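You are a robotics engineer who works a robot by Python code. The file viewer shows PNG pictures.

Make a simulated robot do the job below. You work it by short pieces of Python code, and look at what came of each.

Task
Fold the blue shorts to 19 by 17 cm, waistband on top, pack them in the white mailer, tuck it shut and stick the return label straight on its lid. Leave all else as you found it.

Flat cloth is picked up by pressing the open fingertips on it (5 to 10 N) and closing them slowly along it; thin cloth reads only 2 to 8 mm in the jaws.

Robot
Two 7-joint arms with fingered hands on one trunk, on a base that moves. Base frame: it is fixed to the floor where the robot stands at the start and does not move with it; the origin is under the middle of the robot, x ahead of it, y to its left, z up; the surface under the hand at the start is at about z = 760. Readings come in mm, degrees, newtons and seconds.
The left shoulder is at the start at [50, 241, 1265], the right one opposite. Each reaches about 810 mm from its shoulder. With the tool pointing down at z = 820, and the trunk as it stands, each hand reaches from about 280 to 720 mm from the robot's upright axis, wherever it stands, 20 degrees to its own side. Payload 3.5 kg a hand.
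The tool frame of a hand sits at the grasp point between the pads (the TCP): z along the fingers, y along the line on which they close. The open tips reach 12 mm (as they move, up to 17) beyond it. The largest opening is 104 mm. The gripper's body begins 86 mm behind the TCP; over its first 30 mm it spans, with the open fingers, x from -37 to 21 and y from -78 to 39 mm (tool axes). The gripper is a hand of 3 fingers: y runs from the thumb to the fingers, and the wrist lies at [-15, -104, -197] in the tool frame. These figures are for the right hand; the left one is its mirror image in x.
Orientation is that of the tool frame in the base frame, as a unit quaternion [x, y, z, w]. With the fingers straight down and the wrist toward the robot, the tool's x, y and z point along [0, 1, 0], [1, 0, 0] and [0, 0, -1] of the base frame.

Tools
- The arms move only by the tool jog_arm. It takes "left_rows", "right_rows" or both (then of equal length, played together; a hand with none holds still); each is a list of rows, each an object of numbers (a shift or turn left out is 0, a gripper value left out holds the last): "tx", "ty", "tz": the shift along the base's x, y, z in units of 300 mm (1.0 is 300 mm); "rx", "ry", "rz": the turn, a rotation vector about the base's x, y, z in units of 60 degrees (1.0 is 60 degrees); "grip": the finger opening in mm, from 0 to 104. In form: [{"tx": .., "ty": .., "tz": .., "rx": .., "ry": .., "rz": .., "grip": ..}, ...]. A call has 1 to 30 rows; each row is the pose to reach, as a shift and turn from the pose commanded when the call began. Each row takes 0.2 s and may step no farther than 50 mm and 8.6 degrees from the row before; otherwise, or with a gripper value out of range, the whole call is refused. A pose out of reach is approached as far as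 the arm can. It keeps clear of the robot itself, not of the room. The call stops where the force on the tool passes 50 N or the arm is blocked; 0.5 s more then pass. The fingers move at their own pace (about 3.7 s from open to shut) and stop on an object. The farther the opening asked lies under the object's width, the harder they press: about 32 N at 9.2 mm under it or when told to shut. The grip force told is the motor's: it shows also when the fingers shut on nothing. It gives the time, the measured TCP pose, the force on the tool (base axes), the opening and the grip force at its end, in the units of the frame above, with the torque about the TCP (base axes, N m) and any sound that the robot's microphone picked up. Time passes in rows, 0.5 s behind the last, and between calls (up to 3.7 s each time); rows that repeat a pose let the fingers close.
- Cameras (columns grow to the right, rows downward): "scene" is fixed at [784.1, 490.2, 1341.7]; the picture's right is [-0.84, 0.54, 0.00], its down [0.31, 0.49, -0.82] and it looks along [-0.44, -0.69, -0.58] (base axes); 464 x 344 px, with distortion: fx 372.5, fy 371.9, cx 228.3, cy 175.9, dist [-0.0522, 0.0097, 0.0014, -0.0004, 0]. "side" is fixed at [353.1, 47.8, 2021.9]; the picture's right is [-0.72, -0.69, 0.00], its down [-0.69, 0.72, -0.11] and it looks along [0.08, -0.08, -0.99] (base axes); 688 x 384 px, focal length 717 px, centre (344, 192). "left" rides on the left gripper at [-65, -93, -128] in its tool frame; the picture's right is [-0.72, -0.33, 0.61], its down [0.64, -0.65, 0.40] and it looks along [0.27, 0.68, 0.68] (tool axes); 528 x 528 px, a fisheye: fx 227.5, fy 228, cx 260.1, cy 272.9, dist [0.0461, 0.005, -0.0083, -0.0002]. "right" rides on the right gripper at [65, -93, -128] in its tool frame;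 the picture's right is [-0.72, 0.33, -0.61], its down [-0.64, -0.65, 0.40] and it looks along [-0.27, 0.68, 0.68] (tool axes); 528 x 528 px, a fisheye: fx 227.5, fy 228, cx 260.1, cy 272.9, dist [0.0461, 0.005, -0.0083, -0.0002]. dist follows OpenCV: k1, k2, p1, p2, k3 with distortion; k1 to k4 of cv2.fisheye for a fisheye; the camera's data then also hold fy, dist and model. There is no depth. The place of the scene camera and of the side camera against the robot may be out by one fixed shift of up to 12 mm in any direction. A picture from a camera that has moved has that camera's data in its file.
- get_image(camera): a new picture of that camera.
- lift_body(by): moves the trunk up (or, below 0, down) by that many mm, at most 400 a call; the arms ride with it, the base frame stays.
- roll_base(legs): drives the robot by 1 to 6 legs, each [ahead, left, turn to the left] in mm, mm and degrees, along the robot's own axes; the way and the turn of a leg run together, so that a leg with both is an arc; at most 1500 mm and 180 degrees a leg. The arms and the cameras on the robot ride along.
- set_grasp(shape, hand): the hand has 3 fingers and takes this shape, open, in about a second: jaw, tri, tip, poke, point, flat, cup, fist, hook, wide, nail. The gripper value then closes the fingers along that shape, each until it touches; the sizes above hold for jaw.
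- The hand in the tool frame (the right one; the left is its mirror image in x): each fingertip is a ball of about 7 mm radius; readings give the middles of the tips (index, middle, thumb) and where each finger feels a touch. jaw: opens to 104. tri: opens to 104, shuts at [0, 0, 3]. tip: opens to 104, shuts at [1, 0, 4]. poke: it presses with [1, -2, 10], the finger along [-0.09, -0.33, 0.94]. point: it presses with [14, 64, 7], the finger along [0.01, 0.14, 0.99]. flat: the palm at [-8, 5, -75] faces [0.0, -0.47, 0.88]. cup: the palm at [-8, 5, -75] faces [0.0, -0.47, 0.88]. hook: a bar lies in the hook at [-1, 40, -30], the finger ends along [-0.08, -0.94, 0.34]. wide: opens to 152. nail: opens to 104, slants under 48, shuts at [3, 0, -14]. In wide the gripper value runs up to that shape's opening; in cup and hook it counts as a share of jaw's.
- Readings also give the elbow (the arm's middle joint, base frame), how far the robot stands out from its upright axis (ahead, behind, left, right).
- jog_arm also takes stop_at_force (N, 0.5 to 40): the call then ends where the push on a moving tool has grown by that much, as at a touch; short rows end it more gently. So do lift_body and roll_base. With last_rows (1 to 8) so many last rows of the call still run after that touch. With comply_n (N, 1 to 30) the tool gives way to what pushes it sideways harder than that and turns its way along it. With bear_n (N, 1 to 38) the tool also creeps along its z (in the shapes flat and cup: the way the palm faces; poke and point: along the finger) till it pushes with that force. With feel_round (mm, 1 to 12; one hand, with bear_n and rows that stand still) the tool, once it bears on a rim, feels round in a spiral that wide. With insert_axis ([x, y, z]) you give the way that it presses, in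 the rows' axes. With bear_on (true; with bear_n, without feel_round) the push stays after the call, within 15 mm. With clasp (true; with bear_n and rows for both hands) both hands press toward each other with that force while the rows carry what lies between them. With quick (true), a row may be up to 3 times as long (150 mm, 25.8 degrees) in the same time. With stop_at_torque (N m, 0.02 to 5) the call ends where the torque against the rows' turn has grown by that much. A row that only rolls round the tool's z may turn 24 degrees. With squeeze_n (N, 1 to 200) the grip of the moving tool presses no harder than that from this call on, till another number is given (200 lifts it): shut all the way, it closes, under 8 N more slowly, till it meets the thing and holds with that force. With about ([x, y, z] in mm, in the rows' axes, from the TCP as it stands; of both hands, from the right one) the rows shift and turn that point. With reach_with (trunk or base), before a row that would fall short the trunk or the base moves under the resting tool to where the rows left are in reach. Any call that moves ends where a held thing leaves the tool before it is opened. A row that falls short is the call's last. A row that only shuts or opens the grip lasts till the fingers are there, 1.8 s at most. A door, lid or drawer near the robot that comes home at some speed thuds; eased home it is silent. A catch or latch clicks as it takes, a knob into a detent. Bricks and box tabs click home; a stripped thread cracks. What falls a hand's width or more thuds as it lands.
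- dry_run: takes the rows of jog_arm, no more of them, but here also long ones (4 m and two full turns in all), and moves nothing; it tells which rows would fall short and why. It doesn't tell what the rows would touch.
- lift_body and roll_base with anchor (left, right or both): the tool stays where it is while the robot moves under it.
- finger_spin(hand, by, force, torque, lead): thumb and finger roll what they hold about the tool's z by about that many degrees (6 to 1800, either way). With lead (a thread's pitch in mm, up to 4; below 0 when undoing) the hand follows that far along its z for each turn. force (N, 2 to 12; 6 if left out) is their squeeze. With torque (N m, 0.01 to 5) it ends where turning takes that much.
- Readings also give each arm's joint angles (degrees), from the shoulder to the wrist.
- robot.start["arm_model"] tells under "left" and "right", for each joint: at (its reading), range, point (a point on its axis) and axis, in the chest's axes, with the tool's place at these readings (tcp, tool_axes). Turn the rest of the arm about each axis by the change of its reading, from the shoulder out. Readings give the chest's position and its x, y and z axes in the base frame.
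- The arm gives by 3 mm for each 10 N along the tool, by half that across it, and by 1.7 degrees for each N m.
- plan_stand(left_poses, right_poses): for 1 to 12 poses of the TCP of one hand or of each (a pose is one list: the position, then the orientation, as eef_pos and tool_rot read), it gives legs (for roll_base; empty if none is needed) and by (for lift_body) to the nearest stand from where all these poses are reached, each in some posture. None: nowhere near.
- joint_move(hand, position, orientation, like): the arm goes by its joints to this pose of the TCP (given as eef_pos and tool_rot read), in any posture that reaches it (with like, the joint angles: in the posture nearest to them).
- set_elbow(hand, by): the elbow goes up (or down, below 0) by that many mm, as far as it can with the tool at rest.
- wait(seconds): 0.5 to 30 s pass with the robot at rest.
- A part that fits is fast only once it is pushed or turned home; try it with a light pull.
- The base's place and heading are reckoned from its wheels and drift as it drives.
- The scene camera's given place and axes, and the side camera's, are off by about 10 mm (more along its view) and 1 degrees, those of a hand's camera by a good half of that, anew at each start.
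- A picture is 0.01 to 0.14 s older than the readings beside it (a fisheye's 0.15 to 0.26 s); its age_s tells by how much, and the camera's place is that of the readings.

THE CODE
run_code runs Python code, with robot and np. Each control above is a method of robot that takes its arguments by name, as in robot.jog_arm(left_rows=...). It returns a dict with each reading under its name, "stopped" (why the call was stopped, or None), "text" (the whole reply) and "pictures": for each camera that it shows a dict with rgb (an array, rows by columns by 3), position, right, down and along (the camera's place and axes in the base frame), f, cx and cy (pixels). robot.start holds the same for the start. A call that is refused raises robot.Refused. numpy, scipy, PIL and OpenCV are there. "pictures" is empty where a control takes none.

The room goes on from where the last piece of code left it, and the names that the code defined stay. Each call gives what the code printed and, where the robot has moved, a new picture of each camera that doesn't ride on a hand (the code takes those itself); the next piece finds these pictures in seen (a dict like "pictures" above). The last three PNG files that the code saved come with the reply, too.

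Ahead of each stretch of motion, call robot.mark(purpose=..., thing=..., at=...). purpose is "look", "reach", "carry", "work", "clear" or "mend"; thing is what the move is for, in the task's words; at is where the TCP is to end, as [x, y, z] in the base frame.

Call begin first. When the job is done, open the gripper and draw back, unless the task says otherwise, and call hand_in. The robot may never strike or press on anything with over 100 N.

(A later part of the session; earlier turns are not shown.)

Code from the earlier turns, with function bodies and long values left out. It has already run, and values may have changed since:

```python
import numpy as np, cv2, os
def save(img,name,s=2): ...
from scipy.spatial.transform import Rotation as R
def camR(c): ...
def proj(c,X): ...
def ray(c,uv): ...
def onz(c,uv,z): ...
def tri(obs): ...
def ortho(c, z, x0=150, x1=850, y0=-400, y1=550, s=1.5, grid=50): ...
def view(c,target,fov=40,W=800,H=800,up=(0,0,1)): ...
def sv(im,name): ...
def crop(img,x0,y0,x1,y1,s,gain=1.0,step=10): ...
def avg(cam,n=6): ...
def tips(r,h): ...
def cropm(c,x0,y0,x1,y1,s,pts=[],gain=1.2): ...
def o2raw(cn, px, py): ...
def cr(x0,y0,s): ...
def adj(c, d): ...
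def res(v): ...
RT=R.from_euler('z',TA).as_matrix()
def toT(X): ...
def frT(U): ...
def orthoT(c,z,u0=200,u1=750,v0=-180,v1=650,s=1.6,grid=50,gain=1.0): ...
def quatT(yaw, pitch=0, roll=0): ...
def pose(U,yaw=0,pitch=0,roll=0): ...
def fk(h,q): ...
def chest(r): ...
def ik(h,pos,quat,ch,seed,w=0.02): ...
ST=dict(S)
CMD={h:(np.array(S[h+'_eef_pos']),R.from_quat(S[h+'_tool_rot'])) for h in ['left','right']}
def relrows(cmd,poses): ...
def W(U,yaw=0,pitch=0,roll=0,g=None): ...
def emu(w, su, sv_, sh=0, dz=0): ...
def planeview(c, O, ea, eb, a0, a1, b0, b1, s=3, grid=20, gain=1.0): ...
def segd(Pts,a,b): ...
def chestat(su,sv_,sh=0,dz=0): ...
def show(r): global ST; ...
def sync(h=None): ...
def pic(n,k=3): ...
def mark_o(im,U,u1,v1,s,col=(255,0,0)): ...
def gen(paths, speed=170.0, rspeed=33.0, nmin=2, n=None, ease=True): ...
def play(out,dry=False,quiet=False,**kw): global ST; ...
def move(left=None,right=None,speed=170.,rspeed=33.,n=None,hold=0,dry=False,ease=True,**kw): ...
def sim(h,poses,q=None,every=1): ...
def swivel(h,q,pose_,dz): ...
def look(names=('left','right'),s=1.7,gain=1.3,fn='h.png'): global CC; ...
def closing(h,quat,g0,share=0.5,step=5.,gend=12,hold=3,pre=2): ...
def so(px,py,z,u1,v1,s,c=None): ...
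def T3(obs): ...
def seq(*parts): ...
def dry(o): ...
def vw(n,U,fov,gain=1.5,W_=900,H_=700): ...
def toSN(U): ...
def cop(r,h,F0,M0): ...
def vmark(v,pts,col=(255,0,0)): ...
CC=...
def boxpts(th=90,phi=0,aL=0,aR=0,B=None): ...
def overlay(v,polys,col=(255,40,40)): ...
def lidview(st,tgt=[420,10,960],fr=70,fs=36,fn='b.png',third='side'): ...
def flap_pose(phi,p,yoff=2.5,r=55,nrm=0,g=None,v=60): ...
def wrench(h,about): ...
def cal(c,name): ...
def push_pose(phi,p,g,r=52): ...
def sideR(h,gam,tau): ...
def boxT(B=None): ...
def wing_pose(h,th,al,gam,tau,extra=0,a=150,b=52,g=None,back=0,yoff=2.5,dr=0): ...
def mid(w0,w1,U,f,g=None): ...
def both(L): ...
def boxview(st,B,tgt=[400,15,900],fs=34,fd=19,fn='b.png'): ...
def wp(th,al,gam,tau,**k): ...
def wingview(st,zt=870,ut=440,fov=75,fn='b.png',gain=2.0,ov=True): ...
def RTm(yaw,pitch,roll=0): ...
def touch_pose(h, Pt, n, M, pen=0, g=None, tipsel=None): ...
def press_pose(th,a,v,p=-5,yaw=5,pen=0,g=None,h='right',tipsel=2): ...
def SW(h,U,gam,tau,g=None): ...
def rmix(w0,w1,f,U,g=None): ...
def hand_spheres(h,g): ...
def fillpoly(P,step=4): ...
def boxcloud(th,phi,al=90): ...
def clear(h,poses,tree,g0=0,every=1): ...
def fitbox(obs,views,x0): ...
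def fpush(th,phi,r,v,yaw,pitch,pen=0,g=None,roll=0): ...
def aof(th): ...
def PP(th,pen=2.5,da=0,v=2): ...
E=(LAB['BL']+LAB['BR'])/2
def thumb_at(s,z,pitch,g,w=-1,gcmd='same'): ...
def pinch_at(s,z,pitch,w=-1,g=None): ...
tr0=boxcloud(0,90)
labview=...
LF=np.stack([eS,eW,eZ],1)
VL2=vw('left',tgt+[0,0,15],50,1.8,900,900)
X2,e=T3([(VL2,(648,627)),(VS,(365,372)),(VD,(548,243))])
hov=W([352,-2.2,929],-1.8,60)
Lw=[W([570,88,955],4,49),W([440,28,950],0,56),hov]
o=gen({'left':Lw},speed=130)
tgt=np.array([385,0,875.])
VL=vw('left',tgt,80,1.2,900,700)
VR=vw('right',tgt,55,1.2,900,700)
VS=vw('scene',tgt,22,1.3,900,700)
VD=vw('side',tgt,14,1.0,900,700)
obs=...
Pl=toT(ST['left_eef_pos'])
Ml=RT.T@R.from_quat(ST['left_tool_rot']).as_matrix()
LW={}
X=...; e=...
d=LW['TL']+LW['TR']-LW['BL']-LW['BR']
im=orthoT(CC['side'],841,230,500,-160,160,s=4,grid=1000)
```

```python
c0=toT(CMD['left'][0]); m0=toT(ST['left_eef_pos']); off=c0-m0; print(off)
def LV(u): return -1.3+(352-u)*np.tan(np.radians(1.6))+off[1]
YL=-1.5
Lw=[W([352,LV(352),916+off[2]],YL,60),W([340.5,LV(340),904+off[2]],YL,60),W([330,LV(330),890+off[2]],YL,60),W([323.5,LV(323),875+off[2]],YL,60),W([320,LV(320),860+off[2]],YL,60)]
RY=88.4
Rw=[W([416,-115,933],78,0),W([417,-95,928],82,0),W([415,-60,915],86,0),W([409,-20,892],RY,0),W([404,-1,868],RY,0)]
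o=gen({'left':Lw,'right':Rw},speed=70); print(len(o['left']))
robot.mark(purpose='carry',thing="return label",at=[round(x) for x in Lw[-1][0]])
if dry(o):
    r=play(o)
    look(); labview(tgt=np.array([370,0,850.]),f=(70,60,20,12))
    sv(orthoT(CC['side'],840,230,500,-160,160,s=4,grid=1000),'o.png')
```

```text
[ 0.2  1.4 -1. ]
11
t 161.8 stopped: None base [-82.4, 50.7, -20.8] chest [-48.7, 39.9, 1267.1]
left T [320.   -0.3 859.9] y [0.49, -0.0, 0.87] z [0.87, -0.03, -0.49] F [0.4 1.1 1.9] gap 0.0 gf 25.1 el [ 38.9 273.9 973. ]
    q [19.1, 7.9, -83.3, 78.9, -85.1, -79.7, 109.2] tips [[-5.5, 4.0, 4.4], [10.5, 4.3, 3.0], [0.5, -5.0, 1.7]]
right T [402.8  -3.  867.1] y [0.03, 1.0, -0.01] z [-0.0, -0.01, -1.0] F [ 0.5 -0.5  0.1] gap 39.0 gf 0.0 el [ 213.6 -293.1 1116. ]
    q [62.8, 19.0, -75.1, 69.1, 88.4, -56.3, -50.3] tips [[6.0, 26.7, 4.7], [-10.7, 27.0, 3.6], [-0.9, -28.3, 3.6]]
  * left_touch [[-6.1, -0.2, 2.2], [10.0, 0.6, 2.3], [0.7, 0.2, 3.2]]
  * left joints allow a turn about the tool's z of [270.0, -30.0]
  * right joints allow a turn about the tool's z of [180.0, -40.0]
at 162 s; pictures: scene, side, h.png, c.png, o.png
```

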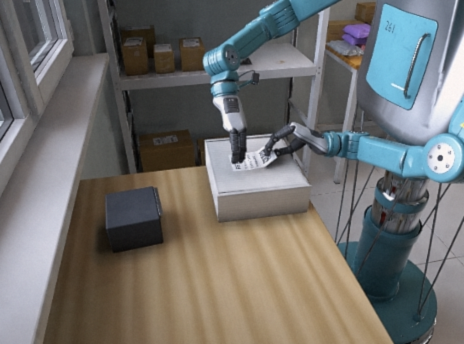

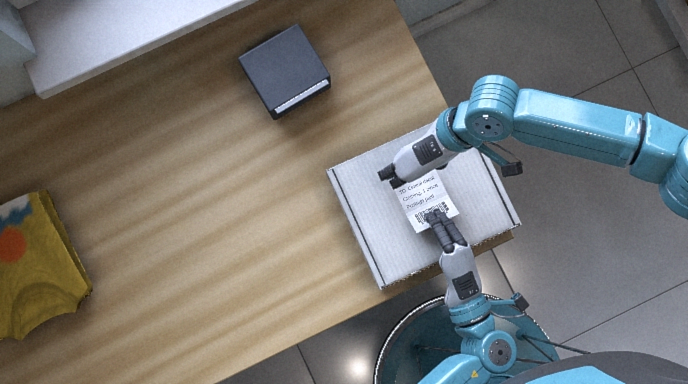

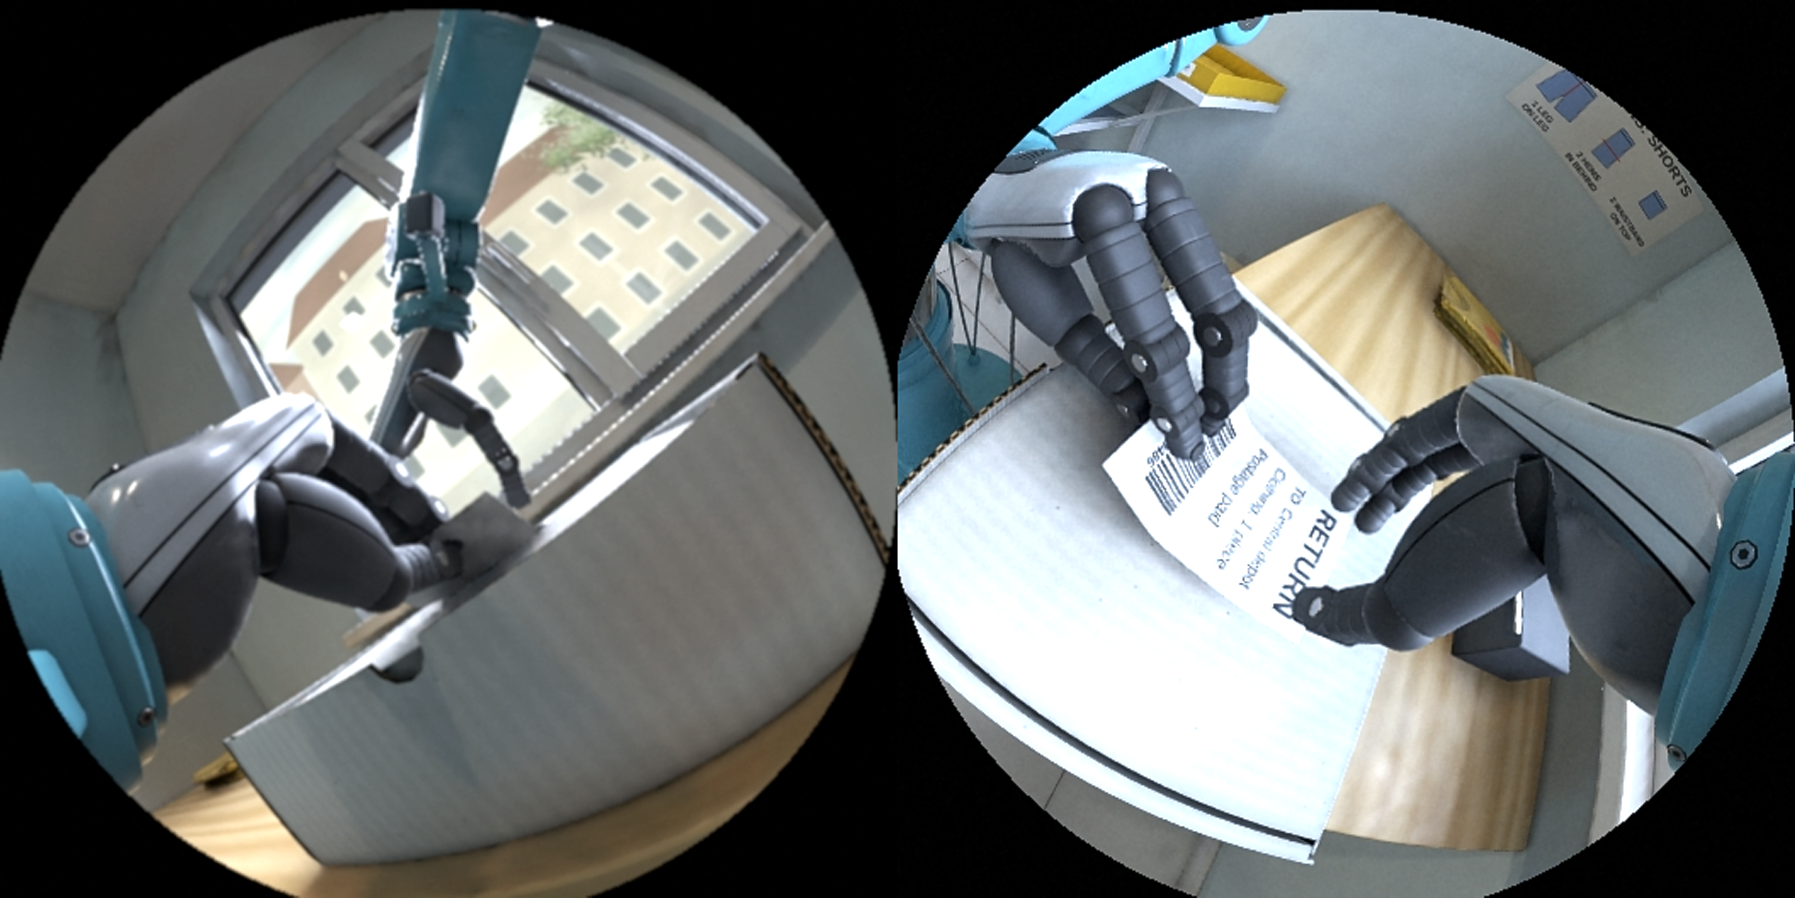

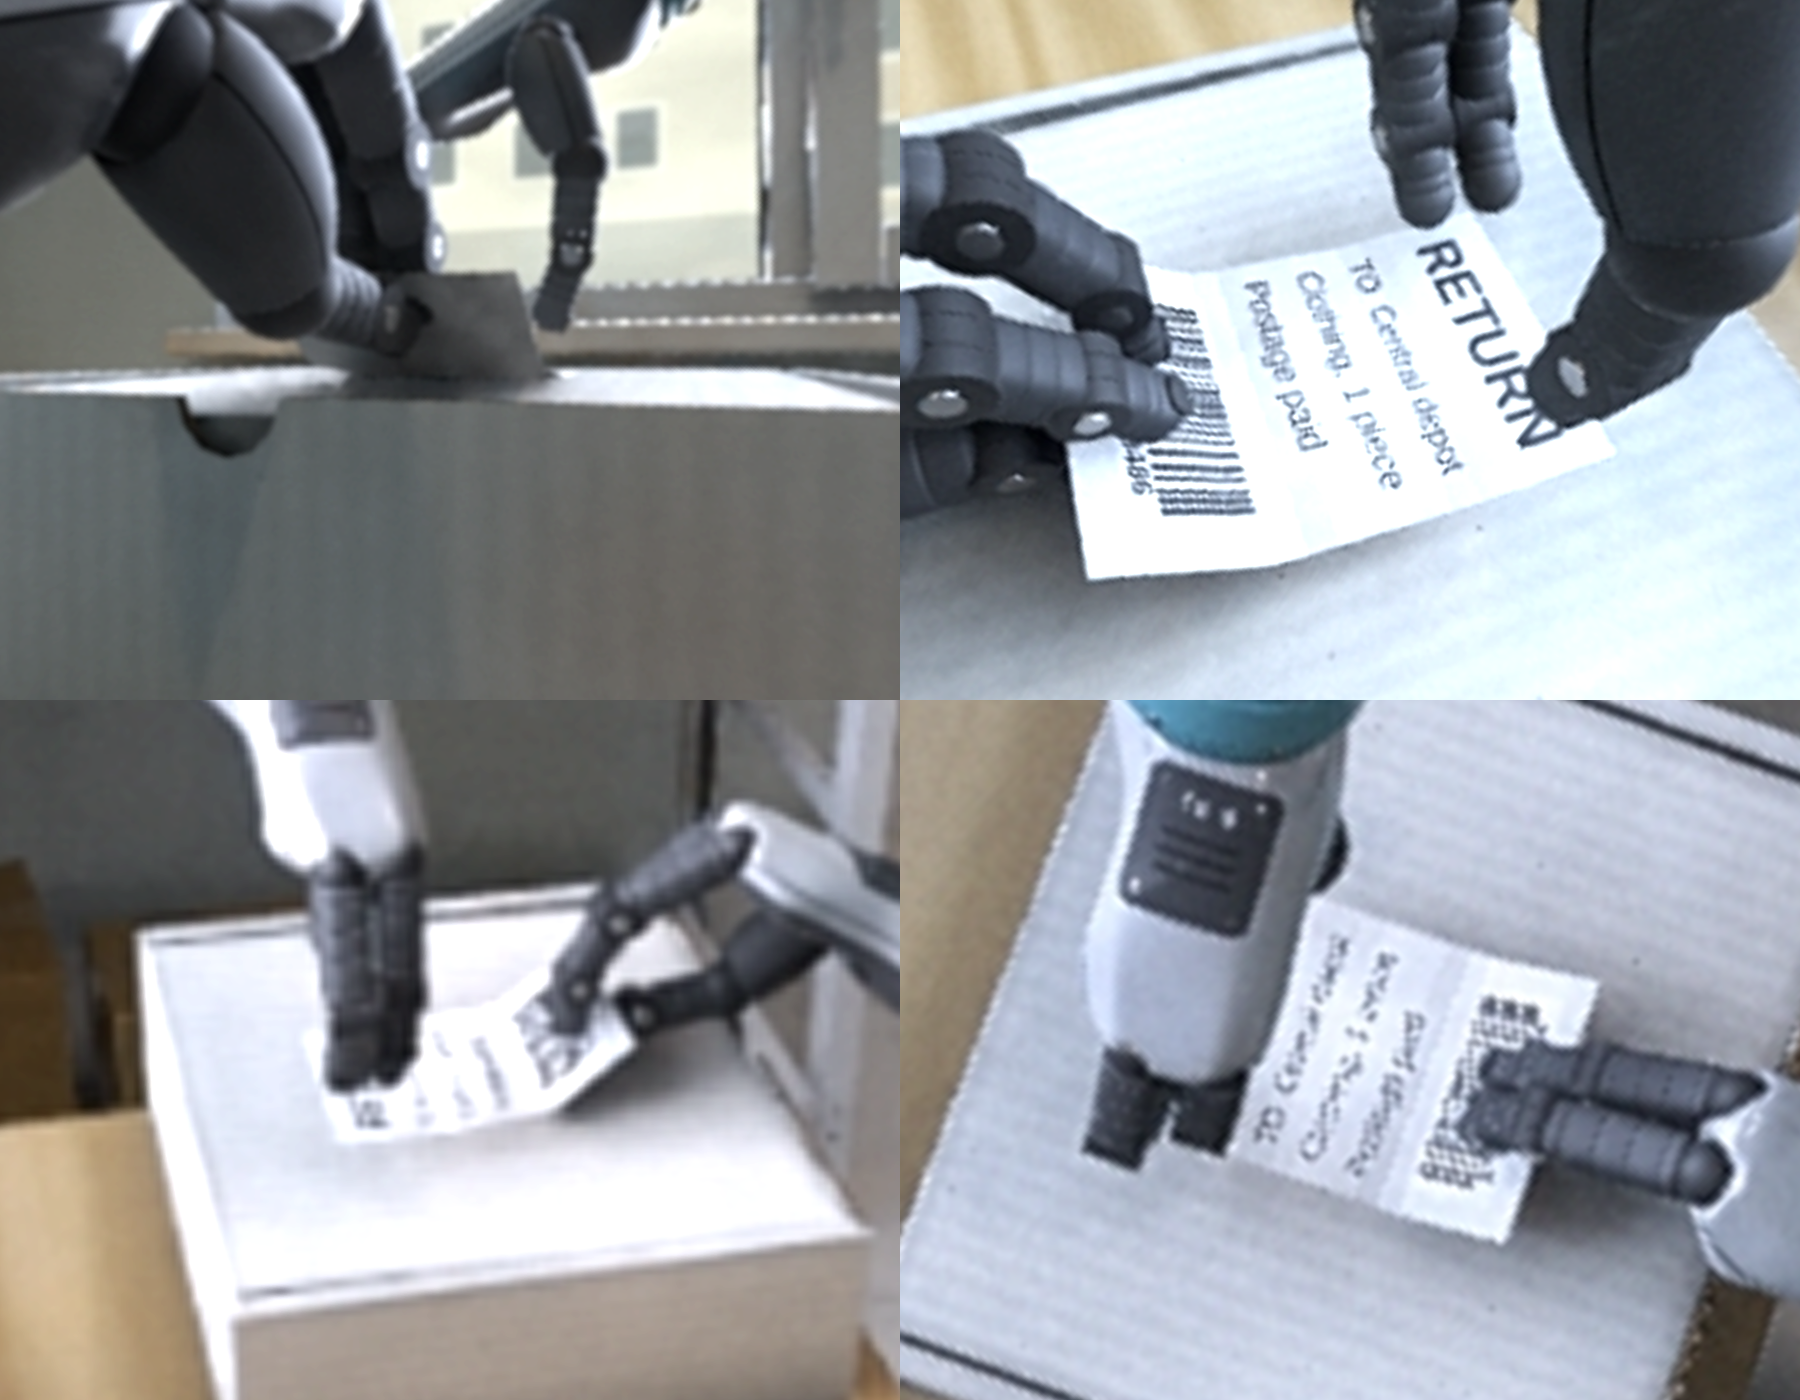

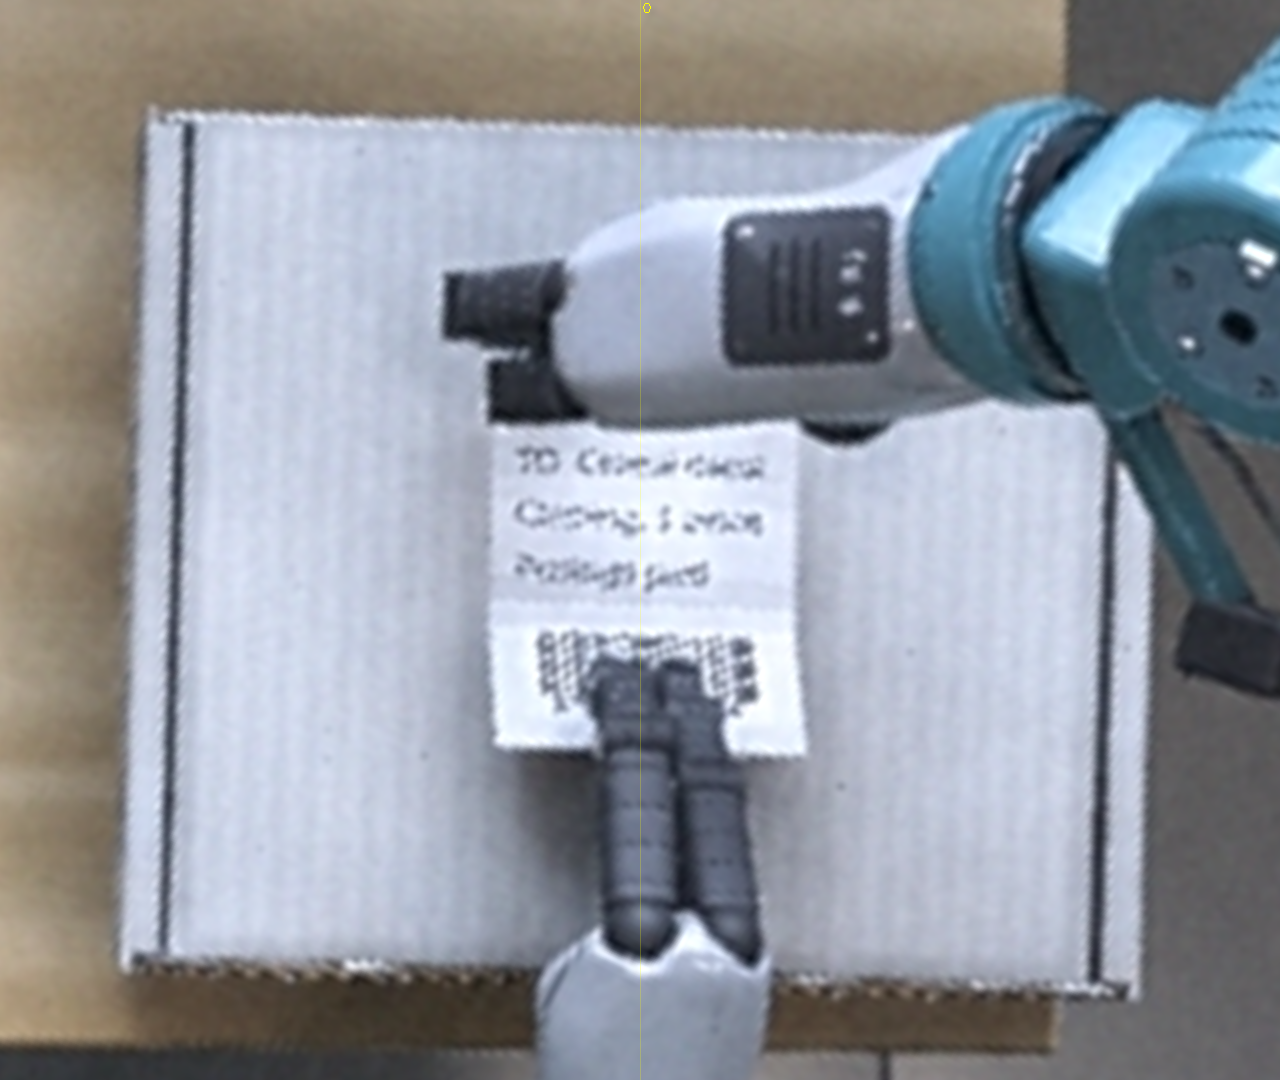

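```python
rr=CMD['right'][1]; pr=toT(CMD['right'][0])
o={'right':[(frT([pr[0]+1,pr[1]+1,z]),rr,None) for z in (862,857,853.5,851,849,847.5,846)]}
robot.mark(purpose='work',thing="return label",at=[round(x) for x in frT([404,-1,850])])
r=play(o,stop_at_force=6)
look(); labview(tgt=np.array([370,0,850.]),f=(70,60,20,12))
print(toT(tips(ST,'right')))
```

```text
t 163.6 stopped: stopped in row 6 (right hand): the force on the tool changed by as much as was asked; the commanded pose now lies on the row's line, as far along as the tool got base [-82.3, 50.7, -20.8] chest [-48.7, 40.0, 1267.1]
left T [320.2  -0.1 859.9] y [0.5, -0.0, 0.87] z [0.87, -0.03, -0.5] F [1.  0.9 1.7] gap 0.0 gf 25.1 el [ 38.9 273.9 973. ]
    q [19.1, 7.9, -83.3, 79.0, -85.1, -79.7, 109.2] tips [[-5.5, 4.0, 4.4], [10.5, 4.3, 3.0], [0.5, -5.0, 1.7]]
right T [404.9  -1.6 852.5] y [0.03, 1.0, -0.0] z [-0.0, -0.0, -1.0] F [ 0.6 -0.3  0.6] gap 39.5 gf 0.1 el [ 211.1 -286.5 1109. ]
    q [61.4, 17.7, -74.6, 65.9, 88.6, -55.4, -53.2] tips [[6.0, 26.7, 4.7], [-10.7, 27.0, 3.6], [-0.9, -28.3, 3.6]]
  * left_touch [[-6.2, 0.2, 3.1], [9.8, 0.8, 2.4], [0.5, -0.1, 3.9]]
  * right_touch [None, [-11.6, 25.4, 12.0], None]
  * right joints allow a turn about the tool's z of [170.0, -40.0]
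  * stopped in row 6 (right hand) the force on the tool changed by as much as was asked; the commanded pose now lies on the row's line, as far along as the tool got
  synced right 6.7
[[399.7  25.3 847.7]
 [416.4  25.1 848.8]
 [404.9 -29.9 849. ]]
at 164 s; pictures: scene, side, h.png, c.png
```

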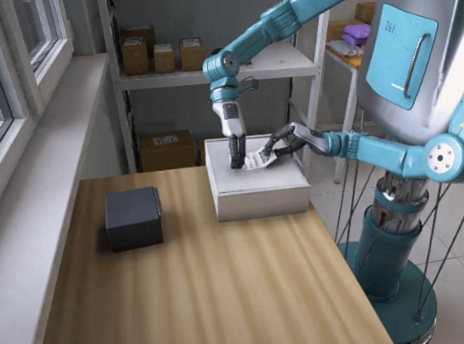

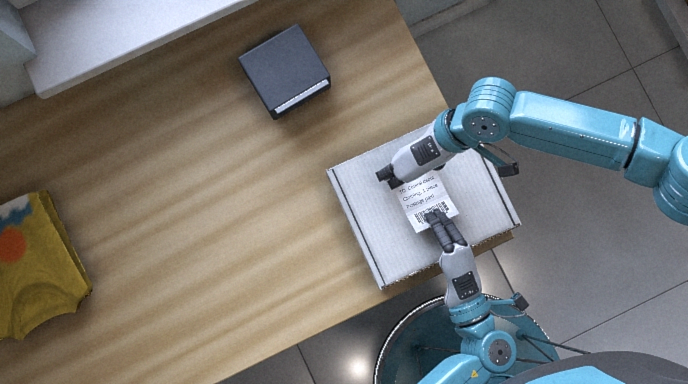

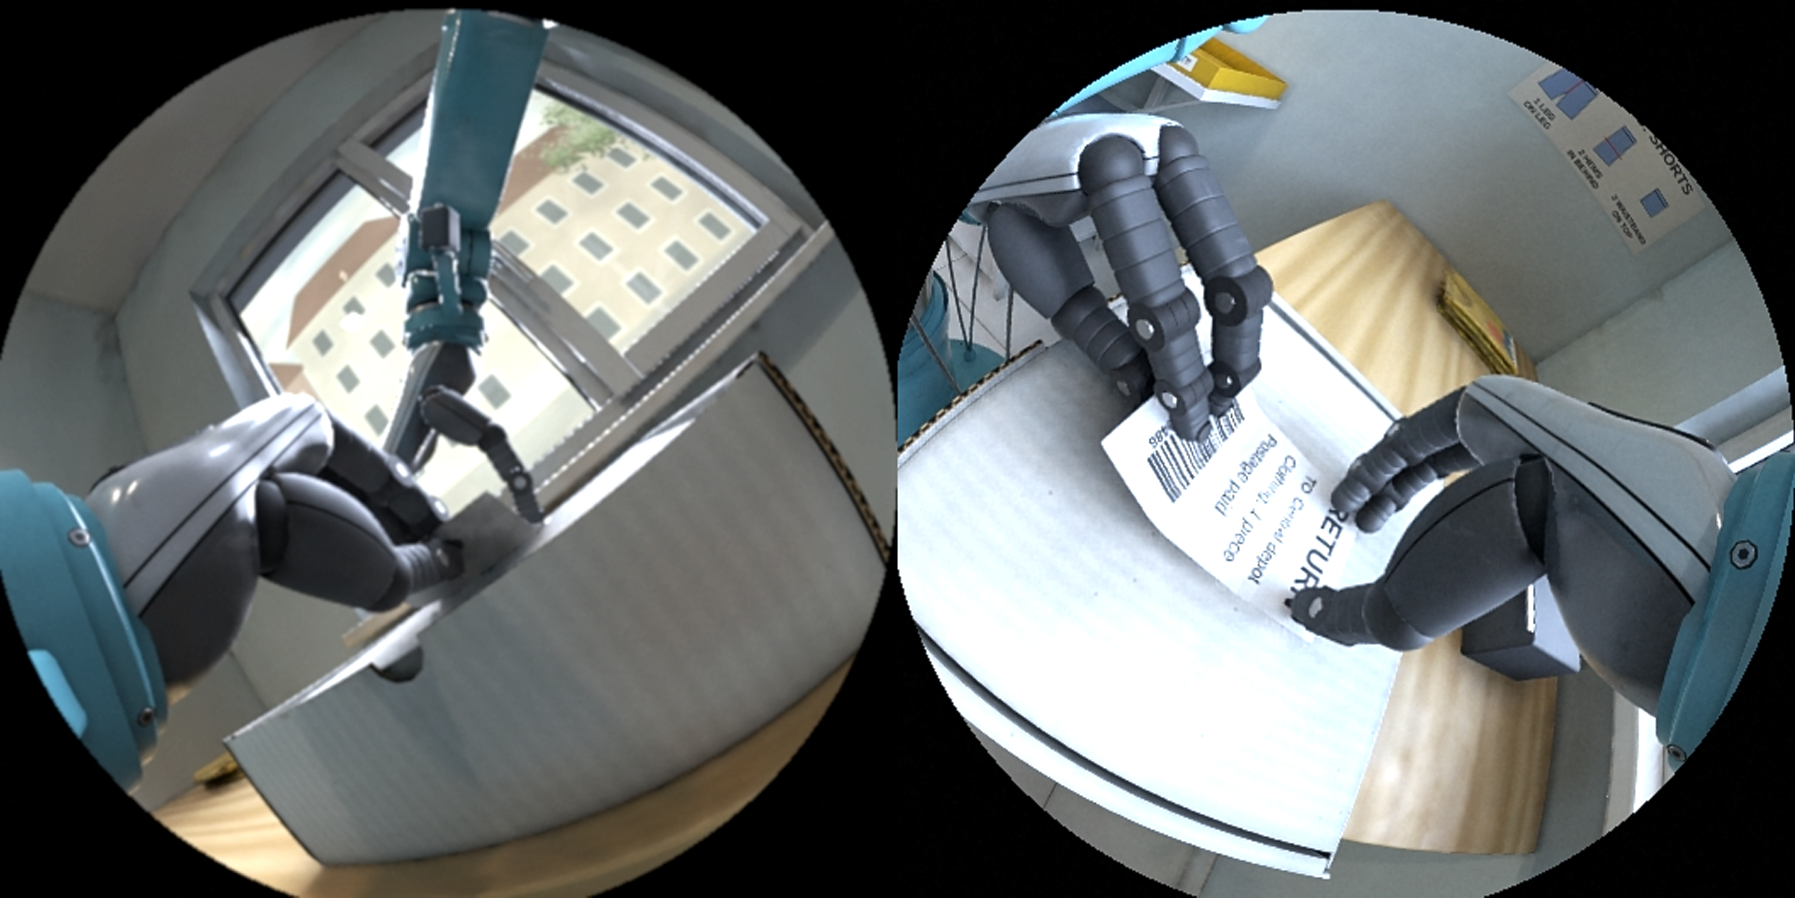

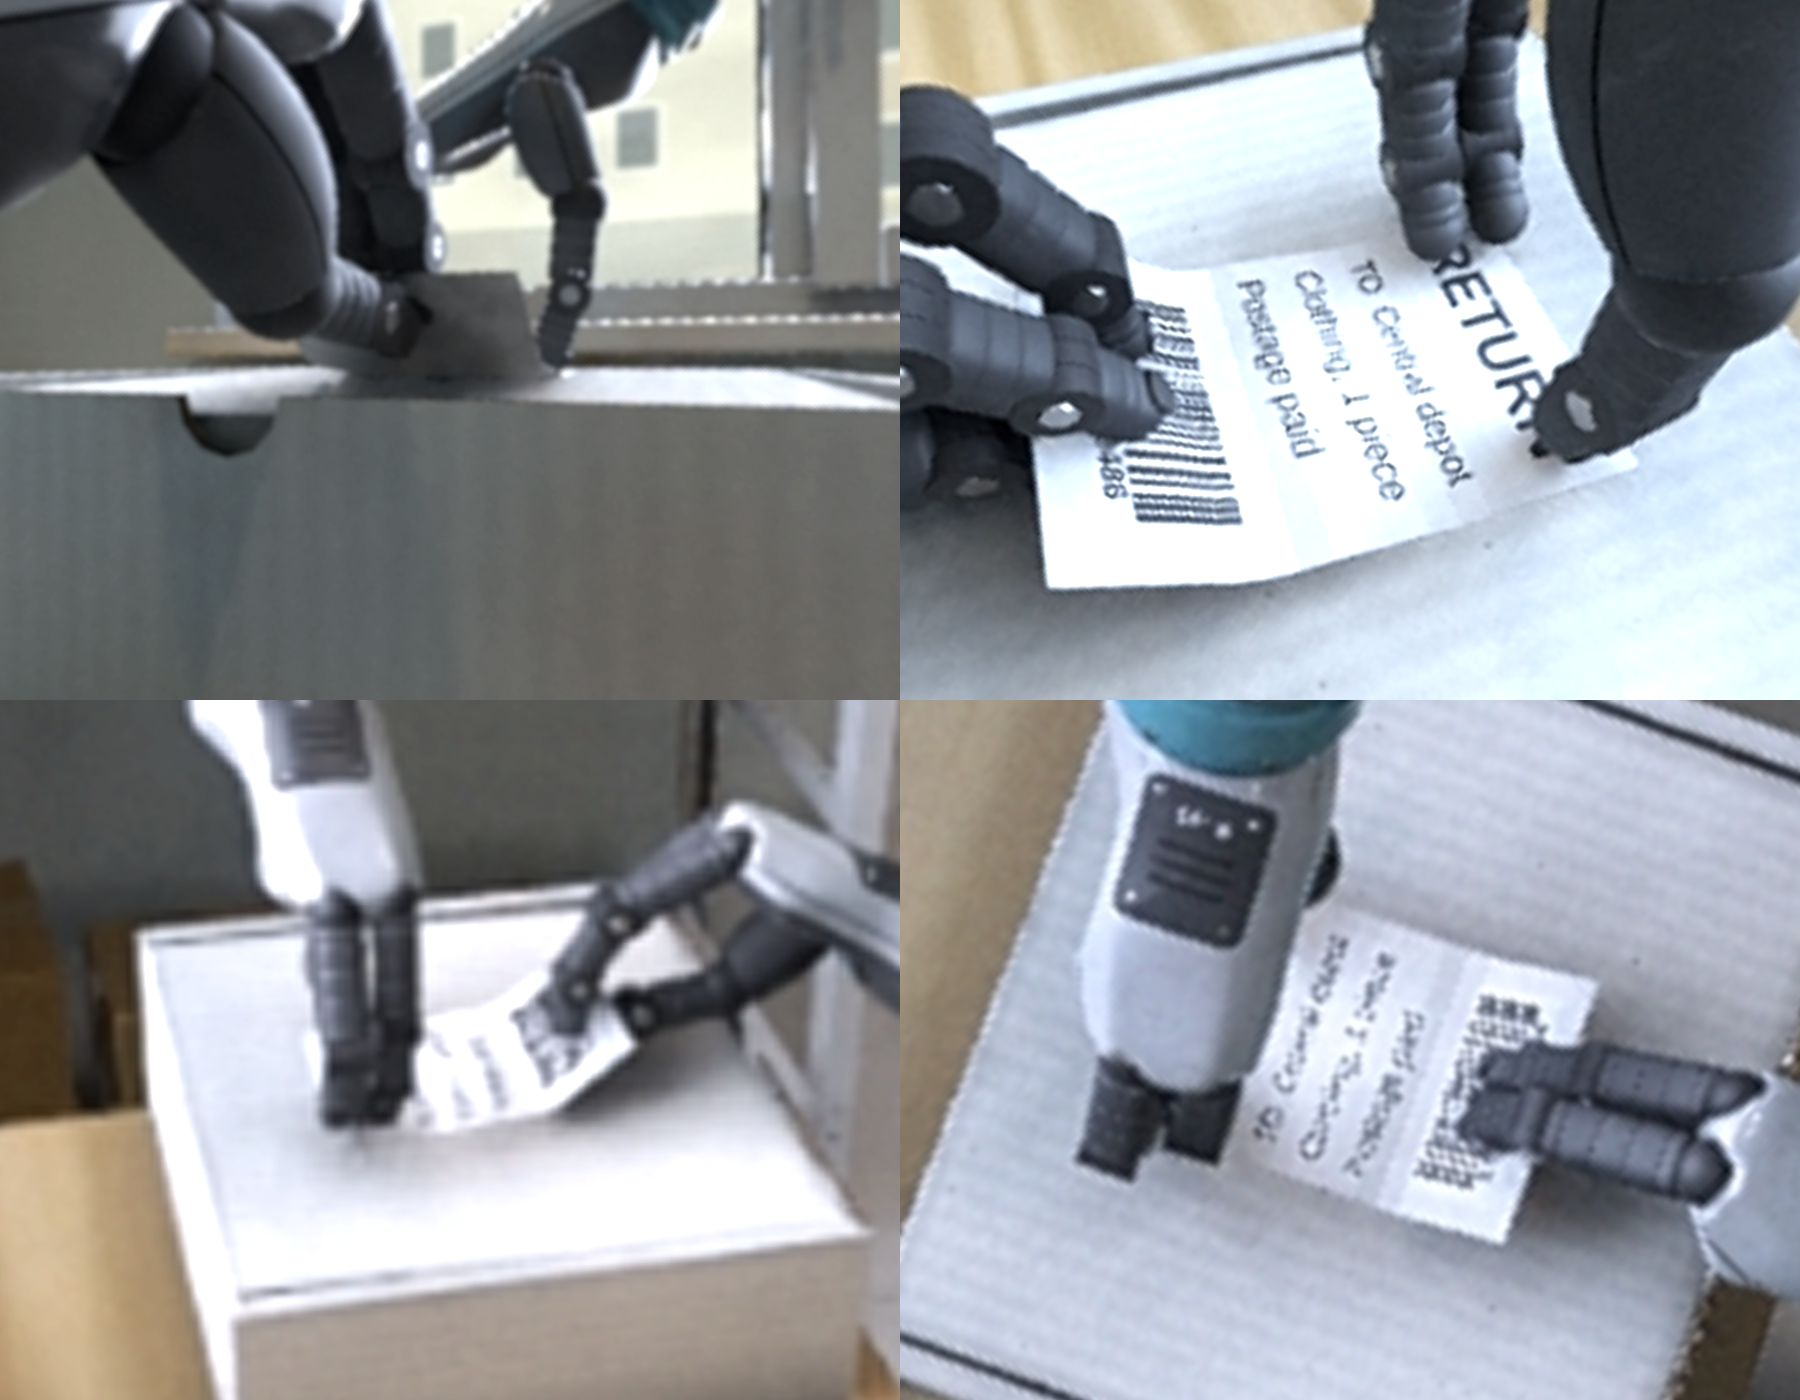

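```python
rr=CMD['right'][1]; pr=toT(CMD['right'][0]); rl=CMD['left'][1]; pl=toT(CMD['left'][0])
Rp=(frT(pr+[0,0,-2.5]),rr,None)
robot.mark(purpose='clear',thing="return label",at=[round(x) for x in frT(pl+[-34,0,5])])
Lr=[(frT(pl),rl,None),(frT(pl),rl,16)]+[(frT(pl+d),rl,16) for d in ([-4,0,0.5],[-12,0,1.5],[-23,0,3],[-33,2,5])]
o={'left':Lr,'right':[Rp]*len(Lr)}
r=play(o)
look(); labview(tgt=np.array([350,0,850.]),f=(70,60,20,12))
```

```text
t 166.1 stopped: None base [-82.4, 50.6, -20.8] chest [-49.0, 40.1, 1267.1]
left T [287.1   2.4 864.9] y [0.5, -0.01, 0.87] z [0.87, -0.03, -0.5] F [2.1 0.6 2.1] gap 15.8 gf 0.0 el [ 20.4 282.9 969. ]
    q [15.8, 9.6, -84.7, 83.6, -87.4, -82.3, 106.6] tips [[-5.3, 13.5, 4.3], [11.5, 15.8, 3.4], [0.5, -19.8, 3.9]]
right T [403.9  -1.7 851.8] y [0.03, 1.0, -0.0] z [-0.0, -0.0, -1.0] F [-1.5 -0.3  4. ] gap 40.1 gf 0.1 el [ 210.2 -286.9 1108. ]
    q [61.2, 17.8, -74.6, 66.0, 88.6, -55.3, -53.3] tips [[6.0, 26.7, 4.7], [-10.7, 27.0, 3.6], [1.0, -27.8, 2.5]]
  * left_touch [None, None, [-1.2, -19.8, 1.7]]
  * right_touch [[9.6, 28.2, 12.0], [-14.3, 23.9, 11.2], [4.2, -31.4, 12.9]]
  * left joints allow a turn about the tool's z of [260.0, -30.0]
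  * right joints allow a turn about the tool's z of [170.0, -30.0]
at 166 s; pictures: scene, side, h.png, c.png
```

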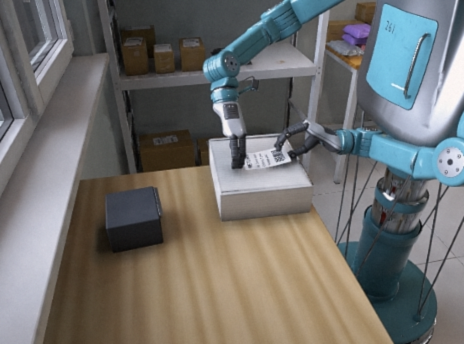

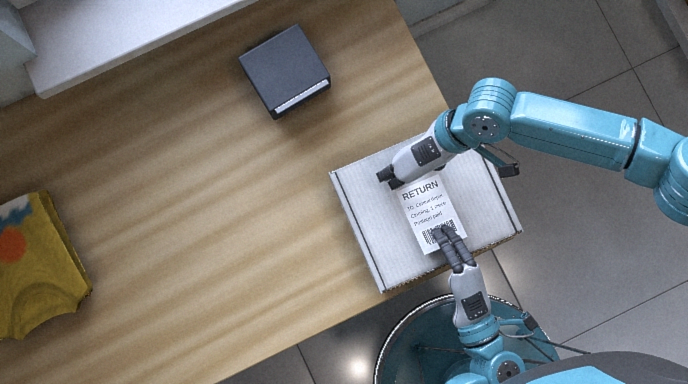

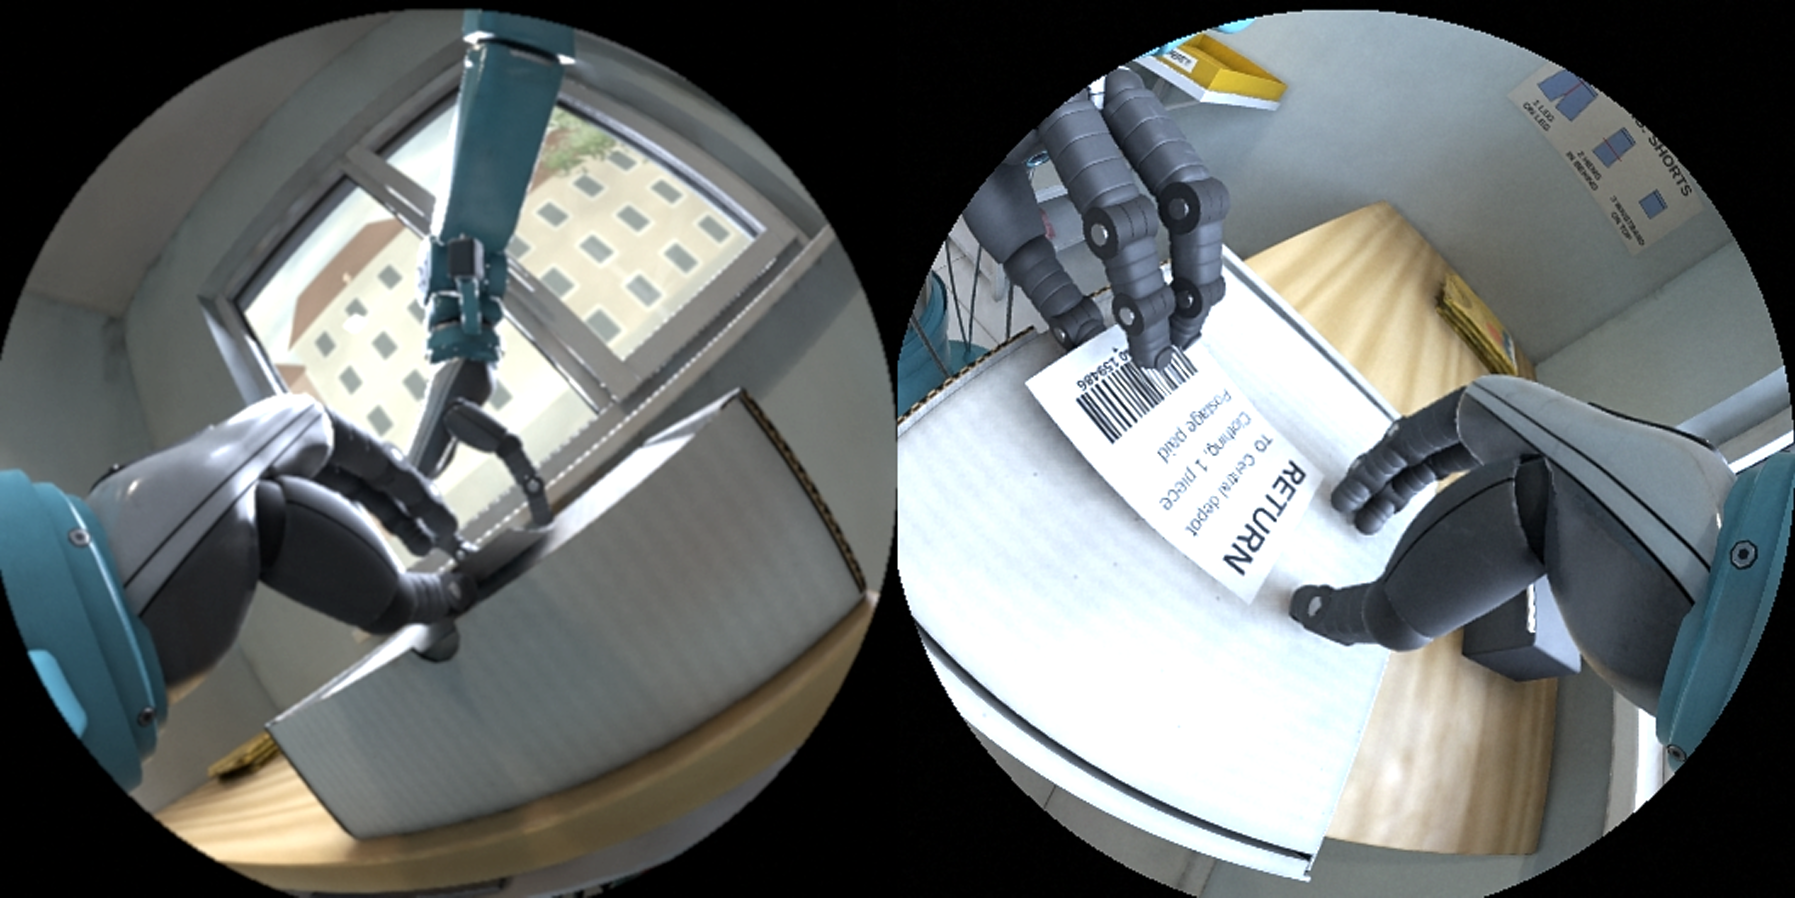

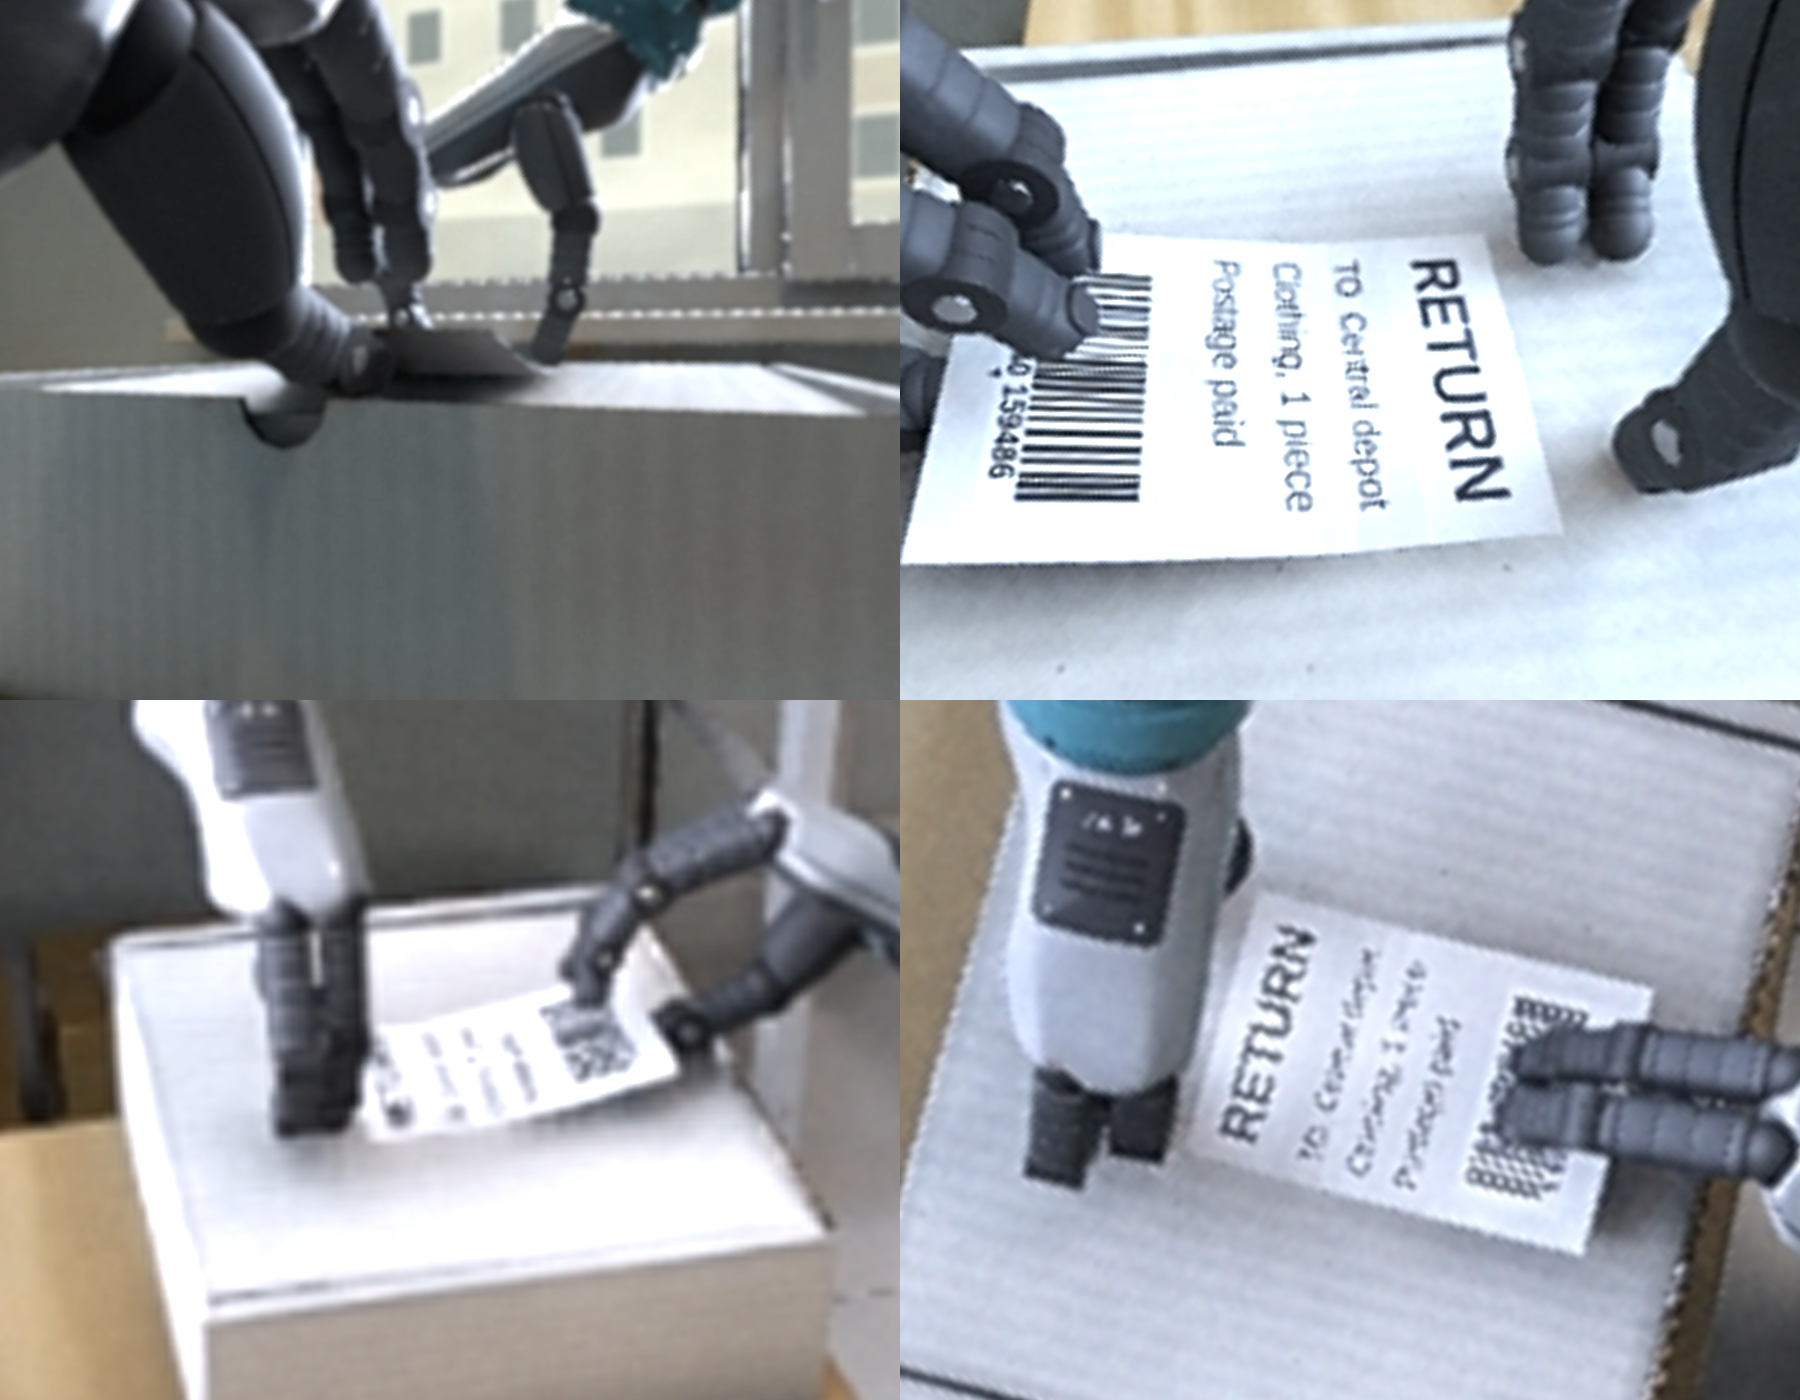

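```python
sv(orthoT(CC['side'],840,230,500,-160,160,s=4,grid=1000),'o.png')
sv(np.hstack([vw('left',[300,-5,850],40,2.2,900,800)['rgb'],vw('right',[305,-10,850],45,0.9,900,800)['rgb']]),'c.png')
print(toT(tips(ST,'left')), toT(tips(ST,'right')))
VR=vw('right',[350,0,850.],60,1.2,900,700); VD=vw('side',[350,0,850.],12,1.0,900,700); VS=vw('scene',[350,0,850.],20,1.3,900,700)
for k,ob in {'TR':[(VR,(664,533)),(VD,(357,190))],'TL':[(VR,(581,235)),(VS,(372,441))],'BR':[(VR,(-3,564)),(VD,(753,288))],'BL':[(VS,(678,374)),(VD,(684,556))]}.items(): print(k,T3(ob))
```

```text
[[297.4  -3.1 874.5]
 [298.3  13.7 876.8]
 [280.7   2.9 845.8]] [[398.8  25.2 847.1]
 [415.5  24.9 848.2]
 [401.9 -29.5 849.3]]
TR (array([384.6, -39.8, 838.7]), [0.6, 0.6])
TL (array([387.9,  35.1, 839.9]), [0.5, 0.5])
BR (array([272.2, -33.7, 856.3]), [0.6, 0.6])
BL (array([276.4,  41.9, 852.8]), [0.5, 0.5])
at 166 s; pictures: o.png, c.png
```

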